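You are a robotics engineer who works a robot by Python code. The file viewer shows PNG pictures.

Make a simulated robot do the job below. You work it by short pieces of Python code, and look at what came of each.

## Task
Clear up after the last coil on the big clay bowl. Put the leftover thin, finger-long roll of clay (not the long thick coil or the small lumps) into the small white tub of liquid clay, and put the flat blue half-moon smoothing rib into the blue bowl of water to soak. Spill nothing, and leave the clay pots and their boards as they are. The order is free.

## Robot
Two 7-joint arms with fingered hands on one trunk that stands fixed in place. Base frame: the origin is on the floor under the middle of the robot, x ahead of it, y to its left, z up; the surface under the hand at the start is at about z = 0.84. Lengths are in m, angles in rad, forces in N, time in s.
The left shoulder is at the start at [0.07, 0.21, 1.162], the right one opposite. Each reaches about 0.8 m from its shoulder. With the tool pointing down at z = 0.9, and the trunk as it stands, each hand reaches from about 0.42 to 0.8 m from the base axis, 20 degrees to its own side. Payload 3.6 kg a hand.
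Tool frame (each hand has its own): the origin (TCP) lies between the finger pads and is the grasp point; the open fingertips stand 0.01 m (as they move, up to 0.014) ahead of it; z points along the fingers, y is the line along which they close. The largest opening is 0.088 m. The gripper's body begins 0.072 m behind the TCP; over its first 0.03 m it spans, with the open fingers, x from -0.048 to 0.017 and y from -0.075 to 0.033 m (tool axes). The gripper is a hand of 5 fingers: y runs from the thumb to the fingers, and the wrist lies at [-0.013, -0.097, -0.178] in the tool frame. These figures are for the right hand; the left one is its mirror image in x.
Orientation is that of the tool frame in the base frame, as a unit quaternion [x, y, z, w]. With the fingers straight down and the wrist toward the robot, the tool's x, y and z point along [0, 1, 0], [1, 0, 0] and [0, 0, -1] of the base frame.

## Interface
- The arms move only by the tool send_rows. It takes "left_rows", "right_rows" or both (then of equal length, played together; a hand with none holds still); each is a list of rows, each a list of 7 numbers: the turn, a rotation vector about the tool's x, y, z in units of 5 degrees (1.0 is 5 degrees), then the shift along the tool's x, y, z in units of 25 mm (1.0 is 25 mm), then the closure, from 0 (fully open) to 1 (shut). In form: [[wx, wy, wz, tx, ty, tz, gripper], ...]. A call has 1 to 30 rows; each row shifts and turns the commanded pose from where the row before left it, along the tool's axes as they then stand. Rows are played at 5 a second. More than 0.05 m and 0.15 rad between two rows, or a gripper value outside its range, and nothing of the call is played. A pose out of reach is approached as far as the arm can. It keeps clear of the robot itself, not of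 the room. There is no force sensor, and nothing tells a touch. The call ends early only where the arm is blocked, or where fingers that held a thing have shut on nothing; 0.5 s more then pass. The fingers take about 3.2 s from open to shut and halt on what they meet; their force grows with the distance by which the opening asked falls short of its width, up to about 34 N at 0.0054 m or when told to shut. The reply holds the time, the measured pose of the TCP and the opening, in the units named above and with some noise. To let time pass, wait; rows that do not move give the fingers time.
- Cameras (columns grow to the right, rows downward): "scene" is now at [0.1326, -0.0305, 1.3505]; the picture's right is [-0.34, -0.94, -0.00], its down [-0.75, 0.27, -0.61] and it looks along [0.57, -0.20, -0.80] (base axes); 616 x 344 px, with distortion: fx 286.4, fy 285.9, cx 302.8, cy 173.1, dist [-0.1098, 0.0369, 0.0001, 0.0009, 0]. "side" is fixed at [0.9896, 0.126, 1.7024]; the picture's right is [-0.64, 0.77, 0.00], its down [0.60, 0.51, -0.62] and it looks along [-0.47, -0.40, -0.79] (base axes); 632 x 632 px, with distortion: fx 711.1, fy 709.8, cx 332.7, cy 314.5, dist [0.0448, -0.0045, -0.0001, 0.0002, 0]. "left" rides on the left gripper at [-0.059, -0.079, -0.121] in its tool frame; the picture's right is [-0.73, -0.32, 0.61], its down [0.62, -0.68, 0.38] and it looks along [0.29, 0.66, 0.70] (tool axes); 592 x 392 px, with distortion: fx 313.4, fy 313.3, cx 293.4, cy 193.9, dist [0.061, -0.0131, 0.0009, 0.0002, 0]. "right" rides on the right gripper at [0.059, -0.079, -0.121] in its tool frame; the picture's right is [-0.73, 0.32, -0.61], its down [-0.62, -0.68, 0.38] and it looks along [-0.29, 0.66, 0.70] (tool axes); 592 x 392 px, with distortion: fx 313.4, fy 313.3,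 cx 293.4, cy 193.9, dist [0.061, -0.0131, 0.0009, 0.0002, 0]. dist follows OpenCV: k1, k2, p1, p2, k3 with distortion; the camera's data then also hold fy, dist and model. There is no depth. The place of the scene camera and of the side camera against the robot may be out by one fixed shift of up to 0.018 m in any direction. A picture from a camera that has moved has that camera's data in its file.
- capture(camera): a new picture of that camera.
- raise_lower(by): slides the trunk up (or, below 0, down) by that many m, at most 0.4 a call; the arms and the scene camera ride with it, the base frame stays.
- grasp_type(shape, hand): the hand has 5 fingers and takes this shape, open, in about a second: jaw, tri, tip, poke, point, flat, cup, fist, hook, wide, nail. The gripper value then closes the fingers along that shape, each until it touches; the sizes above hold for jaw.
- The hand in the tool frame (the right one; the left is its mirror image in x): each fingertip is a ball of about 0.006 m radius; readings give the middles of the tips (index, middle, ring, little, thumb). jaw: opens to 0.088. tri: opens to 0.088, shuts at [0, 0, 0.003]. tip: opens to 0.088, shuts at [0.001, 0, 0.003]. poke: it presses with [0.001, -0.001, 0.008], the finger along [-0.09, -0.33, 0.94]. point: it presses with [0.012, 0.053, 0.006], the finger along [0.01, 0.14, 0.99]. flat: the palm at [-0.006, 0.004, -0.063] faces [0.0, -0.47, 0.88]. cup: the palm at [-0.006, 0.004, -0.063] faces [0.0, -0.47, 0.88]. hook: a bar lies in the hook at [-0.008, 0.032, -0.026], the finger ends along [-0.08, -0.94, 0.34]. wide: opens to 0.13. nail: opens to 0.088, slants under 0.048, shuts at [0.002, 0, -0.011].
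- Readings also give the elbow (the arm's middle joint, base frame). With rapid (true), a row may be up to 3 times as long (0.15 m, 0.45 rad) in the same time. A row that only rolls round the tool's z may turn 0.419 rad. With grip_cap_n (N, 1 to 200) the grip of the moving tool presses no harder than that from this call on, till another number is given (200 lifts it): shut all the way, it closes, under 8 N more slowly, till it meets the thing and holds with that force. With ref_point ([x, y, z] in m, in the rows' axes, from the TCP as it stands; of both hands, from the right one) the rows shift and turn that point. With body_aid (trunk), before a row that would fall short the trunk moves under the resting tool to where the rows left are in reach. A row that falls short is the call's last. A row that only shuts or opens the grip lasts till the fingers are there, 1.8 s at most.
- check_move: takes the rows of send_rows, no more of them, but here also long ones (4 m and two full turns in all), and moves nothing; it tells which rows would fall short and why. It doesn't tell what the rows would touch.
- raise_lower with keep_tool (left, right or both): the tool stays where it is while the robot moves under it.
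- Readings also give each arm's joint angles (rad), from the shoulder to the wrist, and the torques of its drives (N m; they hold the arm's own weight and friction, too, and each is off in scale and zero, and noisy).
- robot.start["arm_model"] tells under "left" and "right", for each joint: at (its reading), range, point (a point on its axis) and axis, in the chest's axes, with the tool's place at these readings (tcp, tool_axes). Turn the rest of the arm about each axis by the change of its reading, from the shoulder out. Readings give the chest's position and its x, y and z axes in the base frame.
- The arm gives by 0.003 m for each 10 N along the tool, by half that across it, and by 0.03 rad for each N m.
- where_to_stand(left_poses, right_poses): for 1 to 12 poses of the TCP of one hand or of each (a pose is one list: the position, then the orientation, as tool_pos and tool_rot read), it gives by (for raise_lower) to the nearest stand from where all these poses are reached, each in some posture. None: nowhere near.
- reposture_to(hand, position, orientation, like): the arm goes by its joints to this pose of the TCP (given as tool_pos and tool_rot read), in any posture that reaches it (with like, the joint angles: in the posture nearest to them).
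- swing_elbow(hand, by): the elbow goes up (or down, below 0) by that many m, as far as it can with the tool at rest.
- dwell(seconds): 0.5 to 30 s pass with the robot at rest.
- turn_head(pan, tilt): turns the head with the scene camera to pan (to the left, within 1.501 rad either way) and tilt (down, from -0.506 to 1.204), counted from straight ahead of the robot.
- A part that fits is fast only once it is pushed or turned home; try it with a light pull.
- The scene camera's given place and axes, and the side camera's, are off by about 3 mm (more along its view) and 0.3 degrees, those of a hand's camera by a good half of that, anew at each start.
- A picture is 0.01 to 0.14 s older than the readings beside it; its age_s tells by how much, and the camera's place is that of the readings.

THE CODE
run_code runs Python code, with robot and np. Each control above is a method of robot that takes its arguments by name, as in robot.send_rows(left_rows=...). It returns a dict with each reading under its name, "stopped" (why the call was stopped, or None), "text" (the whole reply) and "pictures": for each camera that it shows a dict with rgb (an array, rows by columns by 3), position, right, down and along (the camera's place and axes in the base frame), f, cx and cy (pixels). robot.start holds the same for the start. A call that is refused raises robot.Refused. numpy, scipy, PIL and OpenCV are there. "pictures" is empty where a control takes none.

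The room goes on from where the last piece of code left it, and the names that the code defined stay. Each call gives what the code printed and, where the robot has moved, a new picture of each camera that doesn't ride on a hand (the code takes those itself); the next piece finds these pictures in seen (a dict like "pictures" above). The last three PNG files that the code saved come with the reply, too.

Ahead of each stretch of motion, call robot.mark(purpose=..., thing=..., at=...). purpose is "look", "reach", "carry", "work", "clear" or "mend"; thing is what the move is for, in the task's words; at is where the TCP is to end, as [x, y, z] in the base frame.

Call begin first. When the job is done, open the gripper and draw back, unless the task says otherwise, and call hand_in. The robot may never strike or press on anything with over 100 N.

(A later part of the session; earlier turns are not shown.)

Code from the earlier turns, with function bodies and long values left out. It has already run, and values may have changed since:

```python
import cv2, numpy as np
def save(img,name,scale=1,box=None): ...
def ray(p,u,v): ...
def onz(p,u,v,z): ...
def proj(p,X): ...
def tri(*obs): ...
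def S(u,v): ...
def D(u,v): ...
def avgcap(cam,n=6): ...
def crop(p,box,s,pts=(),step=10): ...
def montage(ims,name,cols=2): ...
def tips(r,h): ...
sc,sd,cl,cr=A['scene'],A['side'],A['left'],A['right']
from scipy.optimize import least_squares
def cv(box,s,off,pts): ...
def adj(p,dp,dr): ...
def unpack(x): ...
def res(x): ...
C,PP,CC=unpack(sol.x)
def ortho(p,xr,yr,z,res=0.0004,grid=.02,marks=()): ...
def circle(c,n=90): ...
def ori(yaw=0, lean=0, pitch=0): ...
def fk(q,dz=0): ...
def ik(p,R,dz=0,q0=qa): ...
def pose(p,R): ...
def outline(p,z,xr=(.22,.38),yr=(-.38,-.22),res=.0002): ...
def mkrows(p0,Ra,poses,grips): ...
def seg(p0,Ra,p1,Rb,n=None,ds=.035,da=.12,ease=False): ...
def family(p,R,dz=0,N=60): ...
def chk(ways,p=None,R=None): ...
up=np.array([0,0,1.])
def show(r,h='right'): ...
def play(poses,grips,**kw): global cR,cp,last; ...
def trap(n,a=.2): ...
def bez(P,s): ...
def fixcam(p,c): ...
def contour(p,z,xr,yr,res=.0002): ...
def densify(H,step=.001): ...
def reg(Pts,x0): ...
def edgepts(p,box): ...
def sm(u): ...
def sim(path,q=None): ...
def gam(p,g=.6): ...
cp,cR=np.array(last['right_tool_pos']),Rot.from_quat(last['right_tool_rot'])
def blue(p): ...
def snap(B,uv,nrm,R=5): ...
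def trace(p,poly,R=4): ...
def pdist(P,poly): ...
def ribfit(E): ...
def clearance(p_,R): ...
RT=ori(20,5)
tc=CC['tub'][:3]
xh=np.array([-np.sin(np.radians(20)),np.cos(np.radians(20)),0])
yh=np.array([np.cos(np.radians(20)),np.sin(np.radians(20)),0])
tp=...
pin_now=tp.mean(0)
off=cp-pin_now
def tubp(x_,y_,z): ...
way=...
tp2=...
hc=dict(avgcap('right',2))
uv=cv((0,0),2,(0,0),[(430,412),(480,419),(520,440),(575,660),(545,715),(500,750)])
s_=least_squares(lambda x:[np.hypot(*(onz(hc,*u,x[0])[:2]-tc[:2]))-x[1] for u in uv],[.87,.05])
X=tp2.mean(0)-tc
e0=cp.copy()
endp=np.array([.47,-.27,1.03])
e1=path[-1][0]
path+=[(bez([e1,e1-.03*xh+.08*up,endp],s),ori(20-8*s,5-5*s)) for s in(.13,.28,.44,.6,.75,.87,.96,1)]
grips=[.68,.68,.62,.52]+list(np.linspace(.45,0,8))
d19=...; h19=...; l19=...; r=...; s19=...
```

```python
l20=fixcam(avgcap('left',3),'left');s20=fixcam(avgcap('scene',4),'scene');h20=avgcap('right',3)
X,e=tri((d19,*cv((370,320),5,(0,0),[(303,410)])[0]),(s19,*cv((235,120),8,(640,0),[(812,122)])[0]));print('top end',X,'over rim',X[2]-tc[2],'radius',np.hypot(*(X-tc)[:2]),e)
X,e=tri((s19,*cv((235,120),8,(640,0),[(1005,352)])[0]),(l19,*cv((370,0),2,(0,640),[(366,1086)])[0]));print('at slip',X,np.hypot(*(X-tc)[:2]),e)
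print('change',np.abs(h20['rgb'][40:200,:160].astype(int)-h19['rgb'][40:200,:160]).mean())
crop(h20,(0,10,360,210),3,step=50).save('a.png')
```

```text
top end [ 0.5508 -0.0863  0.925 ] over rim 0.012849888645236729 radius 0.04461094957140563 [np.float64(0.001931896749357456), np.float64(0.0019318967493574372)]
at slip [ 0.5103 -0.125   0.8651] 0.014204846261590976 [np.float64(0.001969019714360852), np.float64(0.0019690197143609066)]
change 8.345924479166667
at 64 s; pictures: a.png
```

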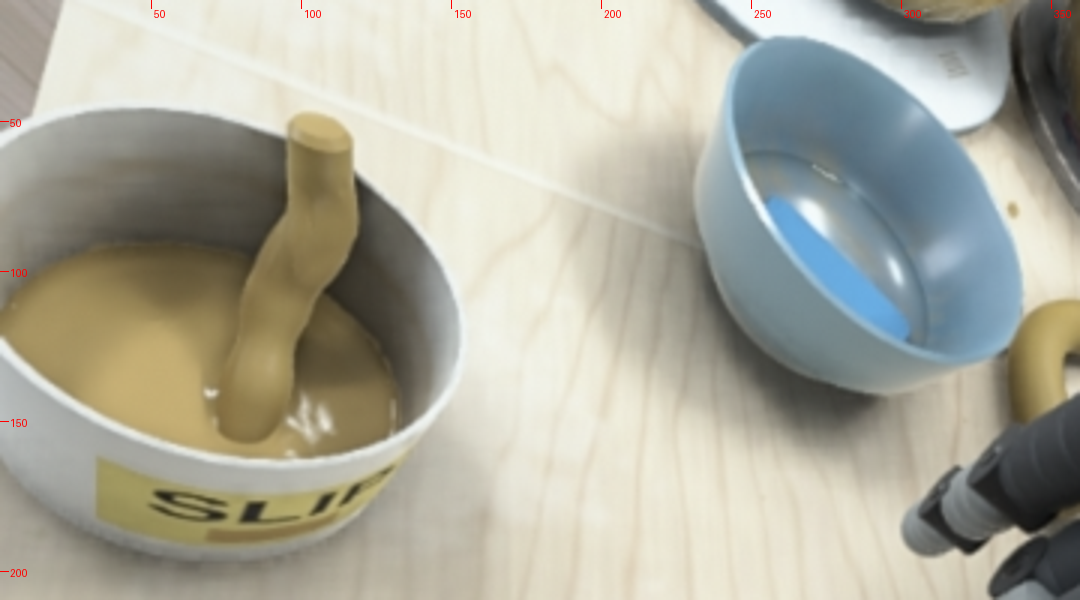

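```python
s21=fixcam(avgcap('scene',4),'scene');d21=fixcam(avgcap('side',4),'side')
montage([crop(s19,(235,120,315,200),6),crop(s21,(235,120,315,200),6),crop(d19,(370,320,490,440),4,step=20),crop(d21,(370,320,490,440),4,step=20)],'a.png')
save(d21['rgb'],'side.png',1.5)
```

```text
at 65 s; pictures: a.png, side.png
```

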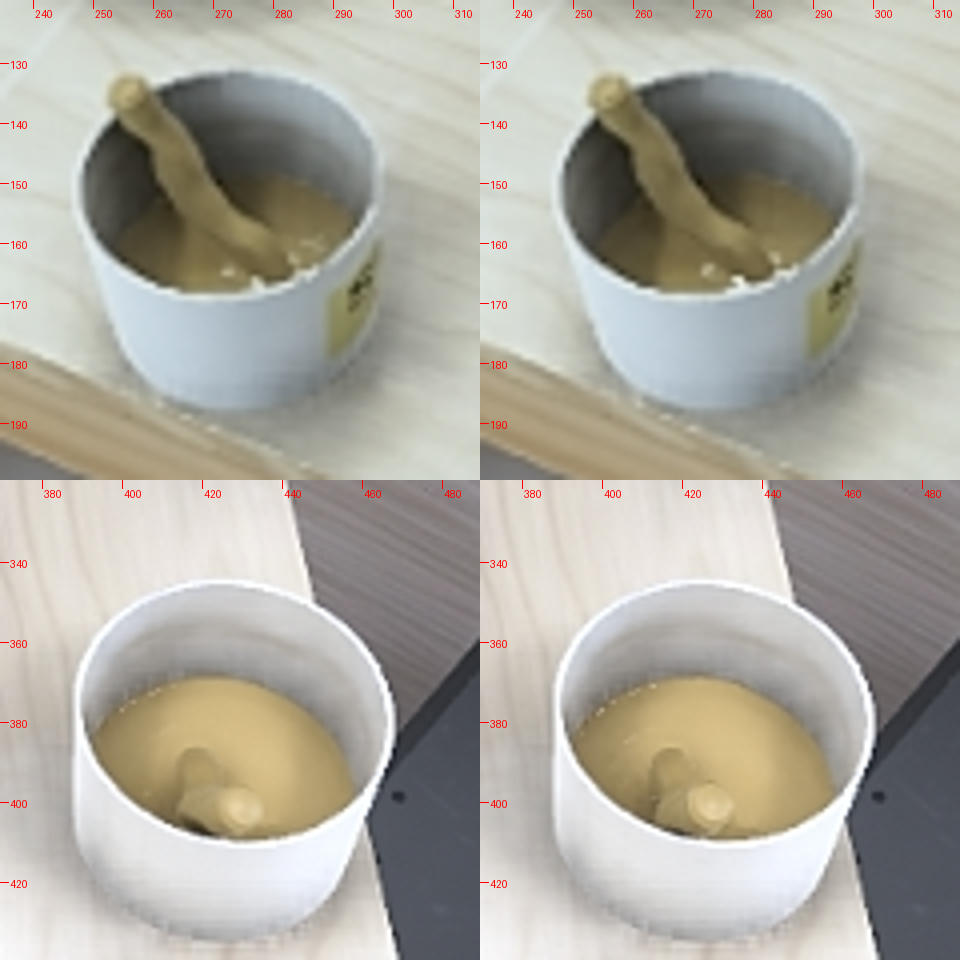

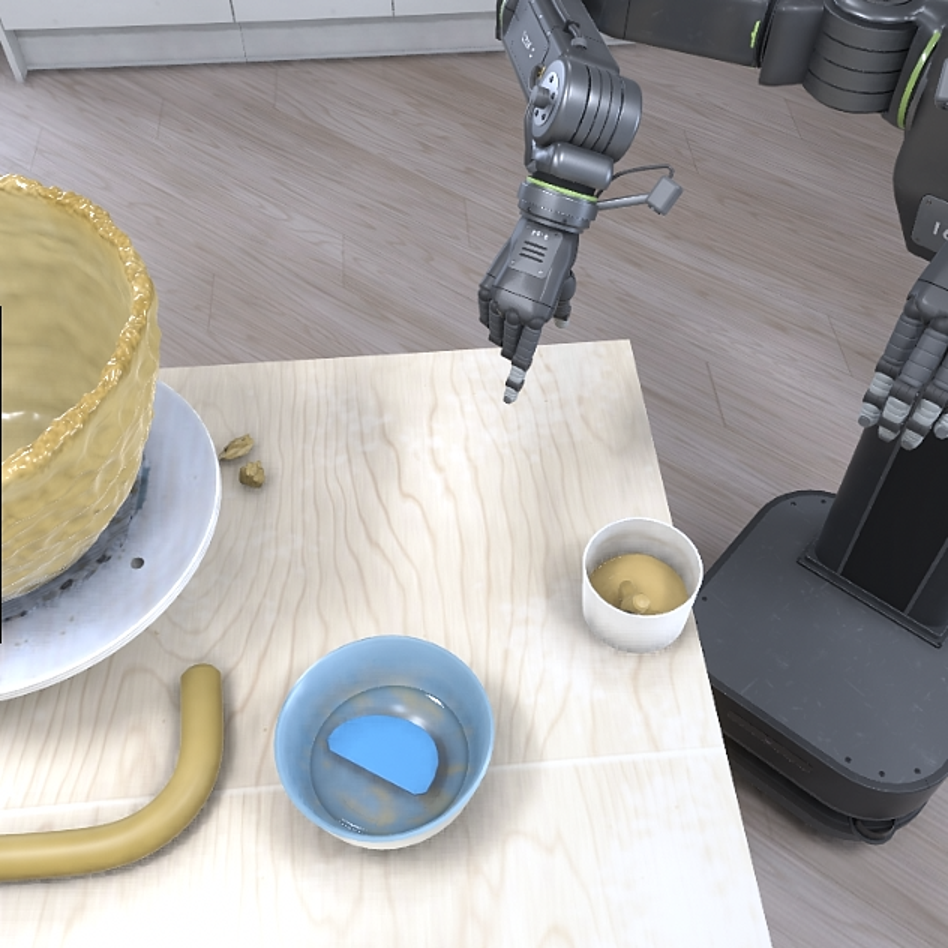

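```python
import time;time.sleep(2)
d22=fixcam(avgcap('side',4),'side')
montage([crop(d21,(370,320,490,440),5,step=20),crop(d22,(370,320,490,440),5,step=20)],'a.png')
```

```text
at 65 s; pictures: a.png
```

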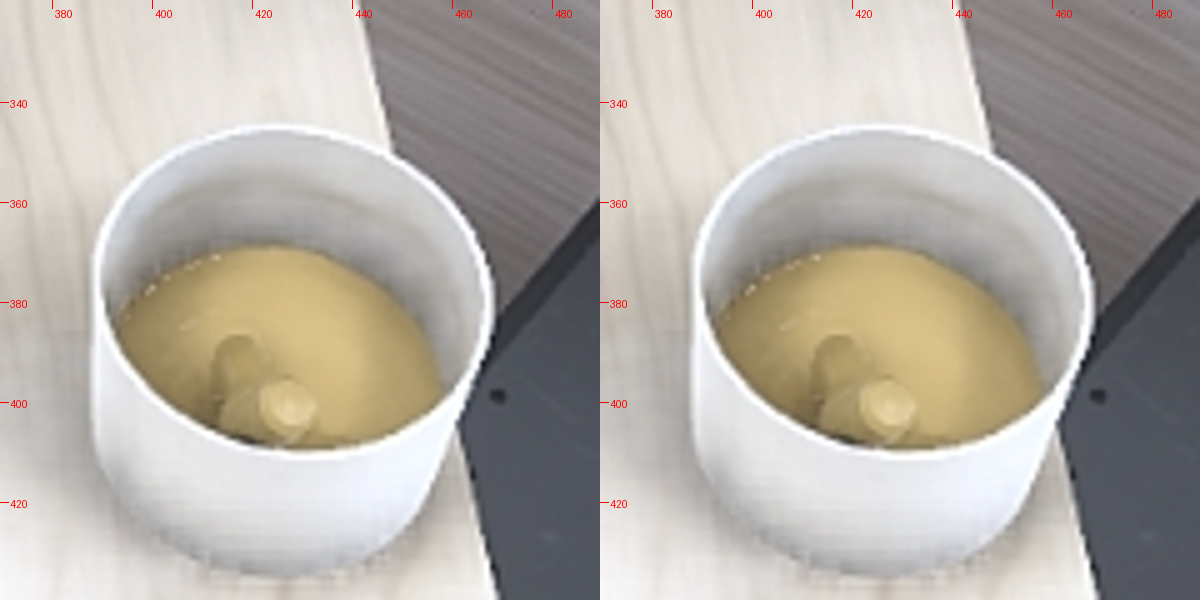

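Request:
hand_in()

```text
Handed in.
```

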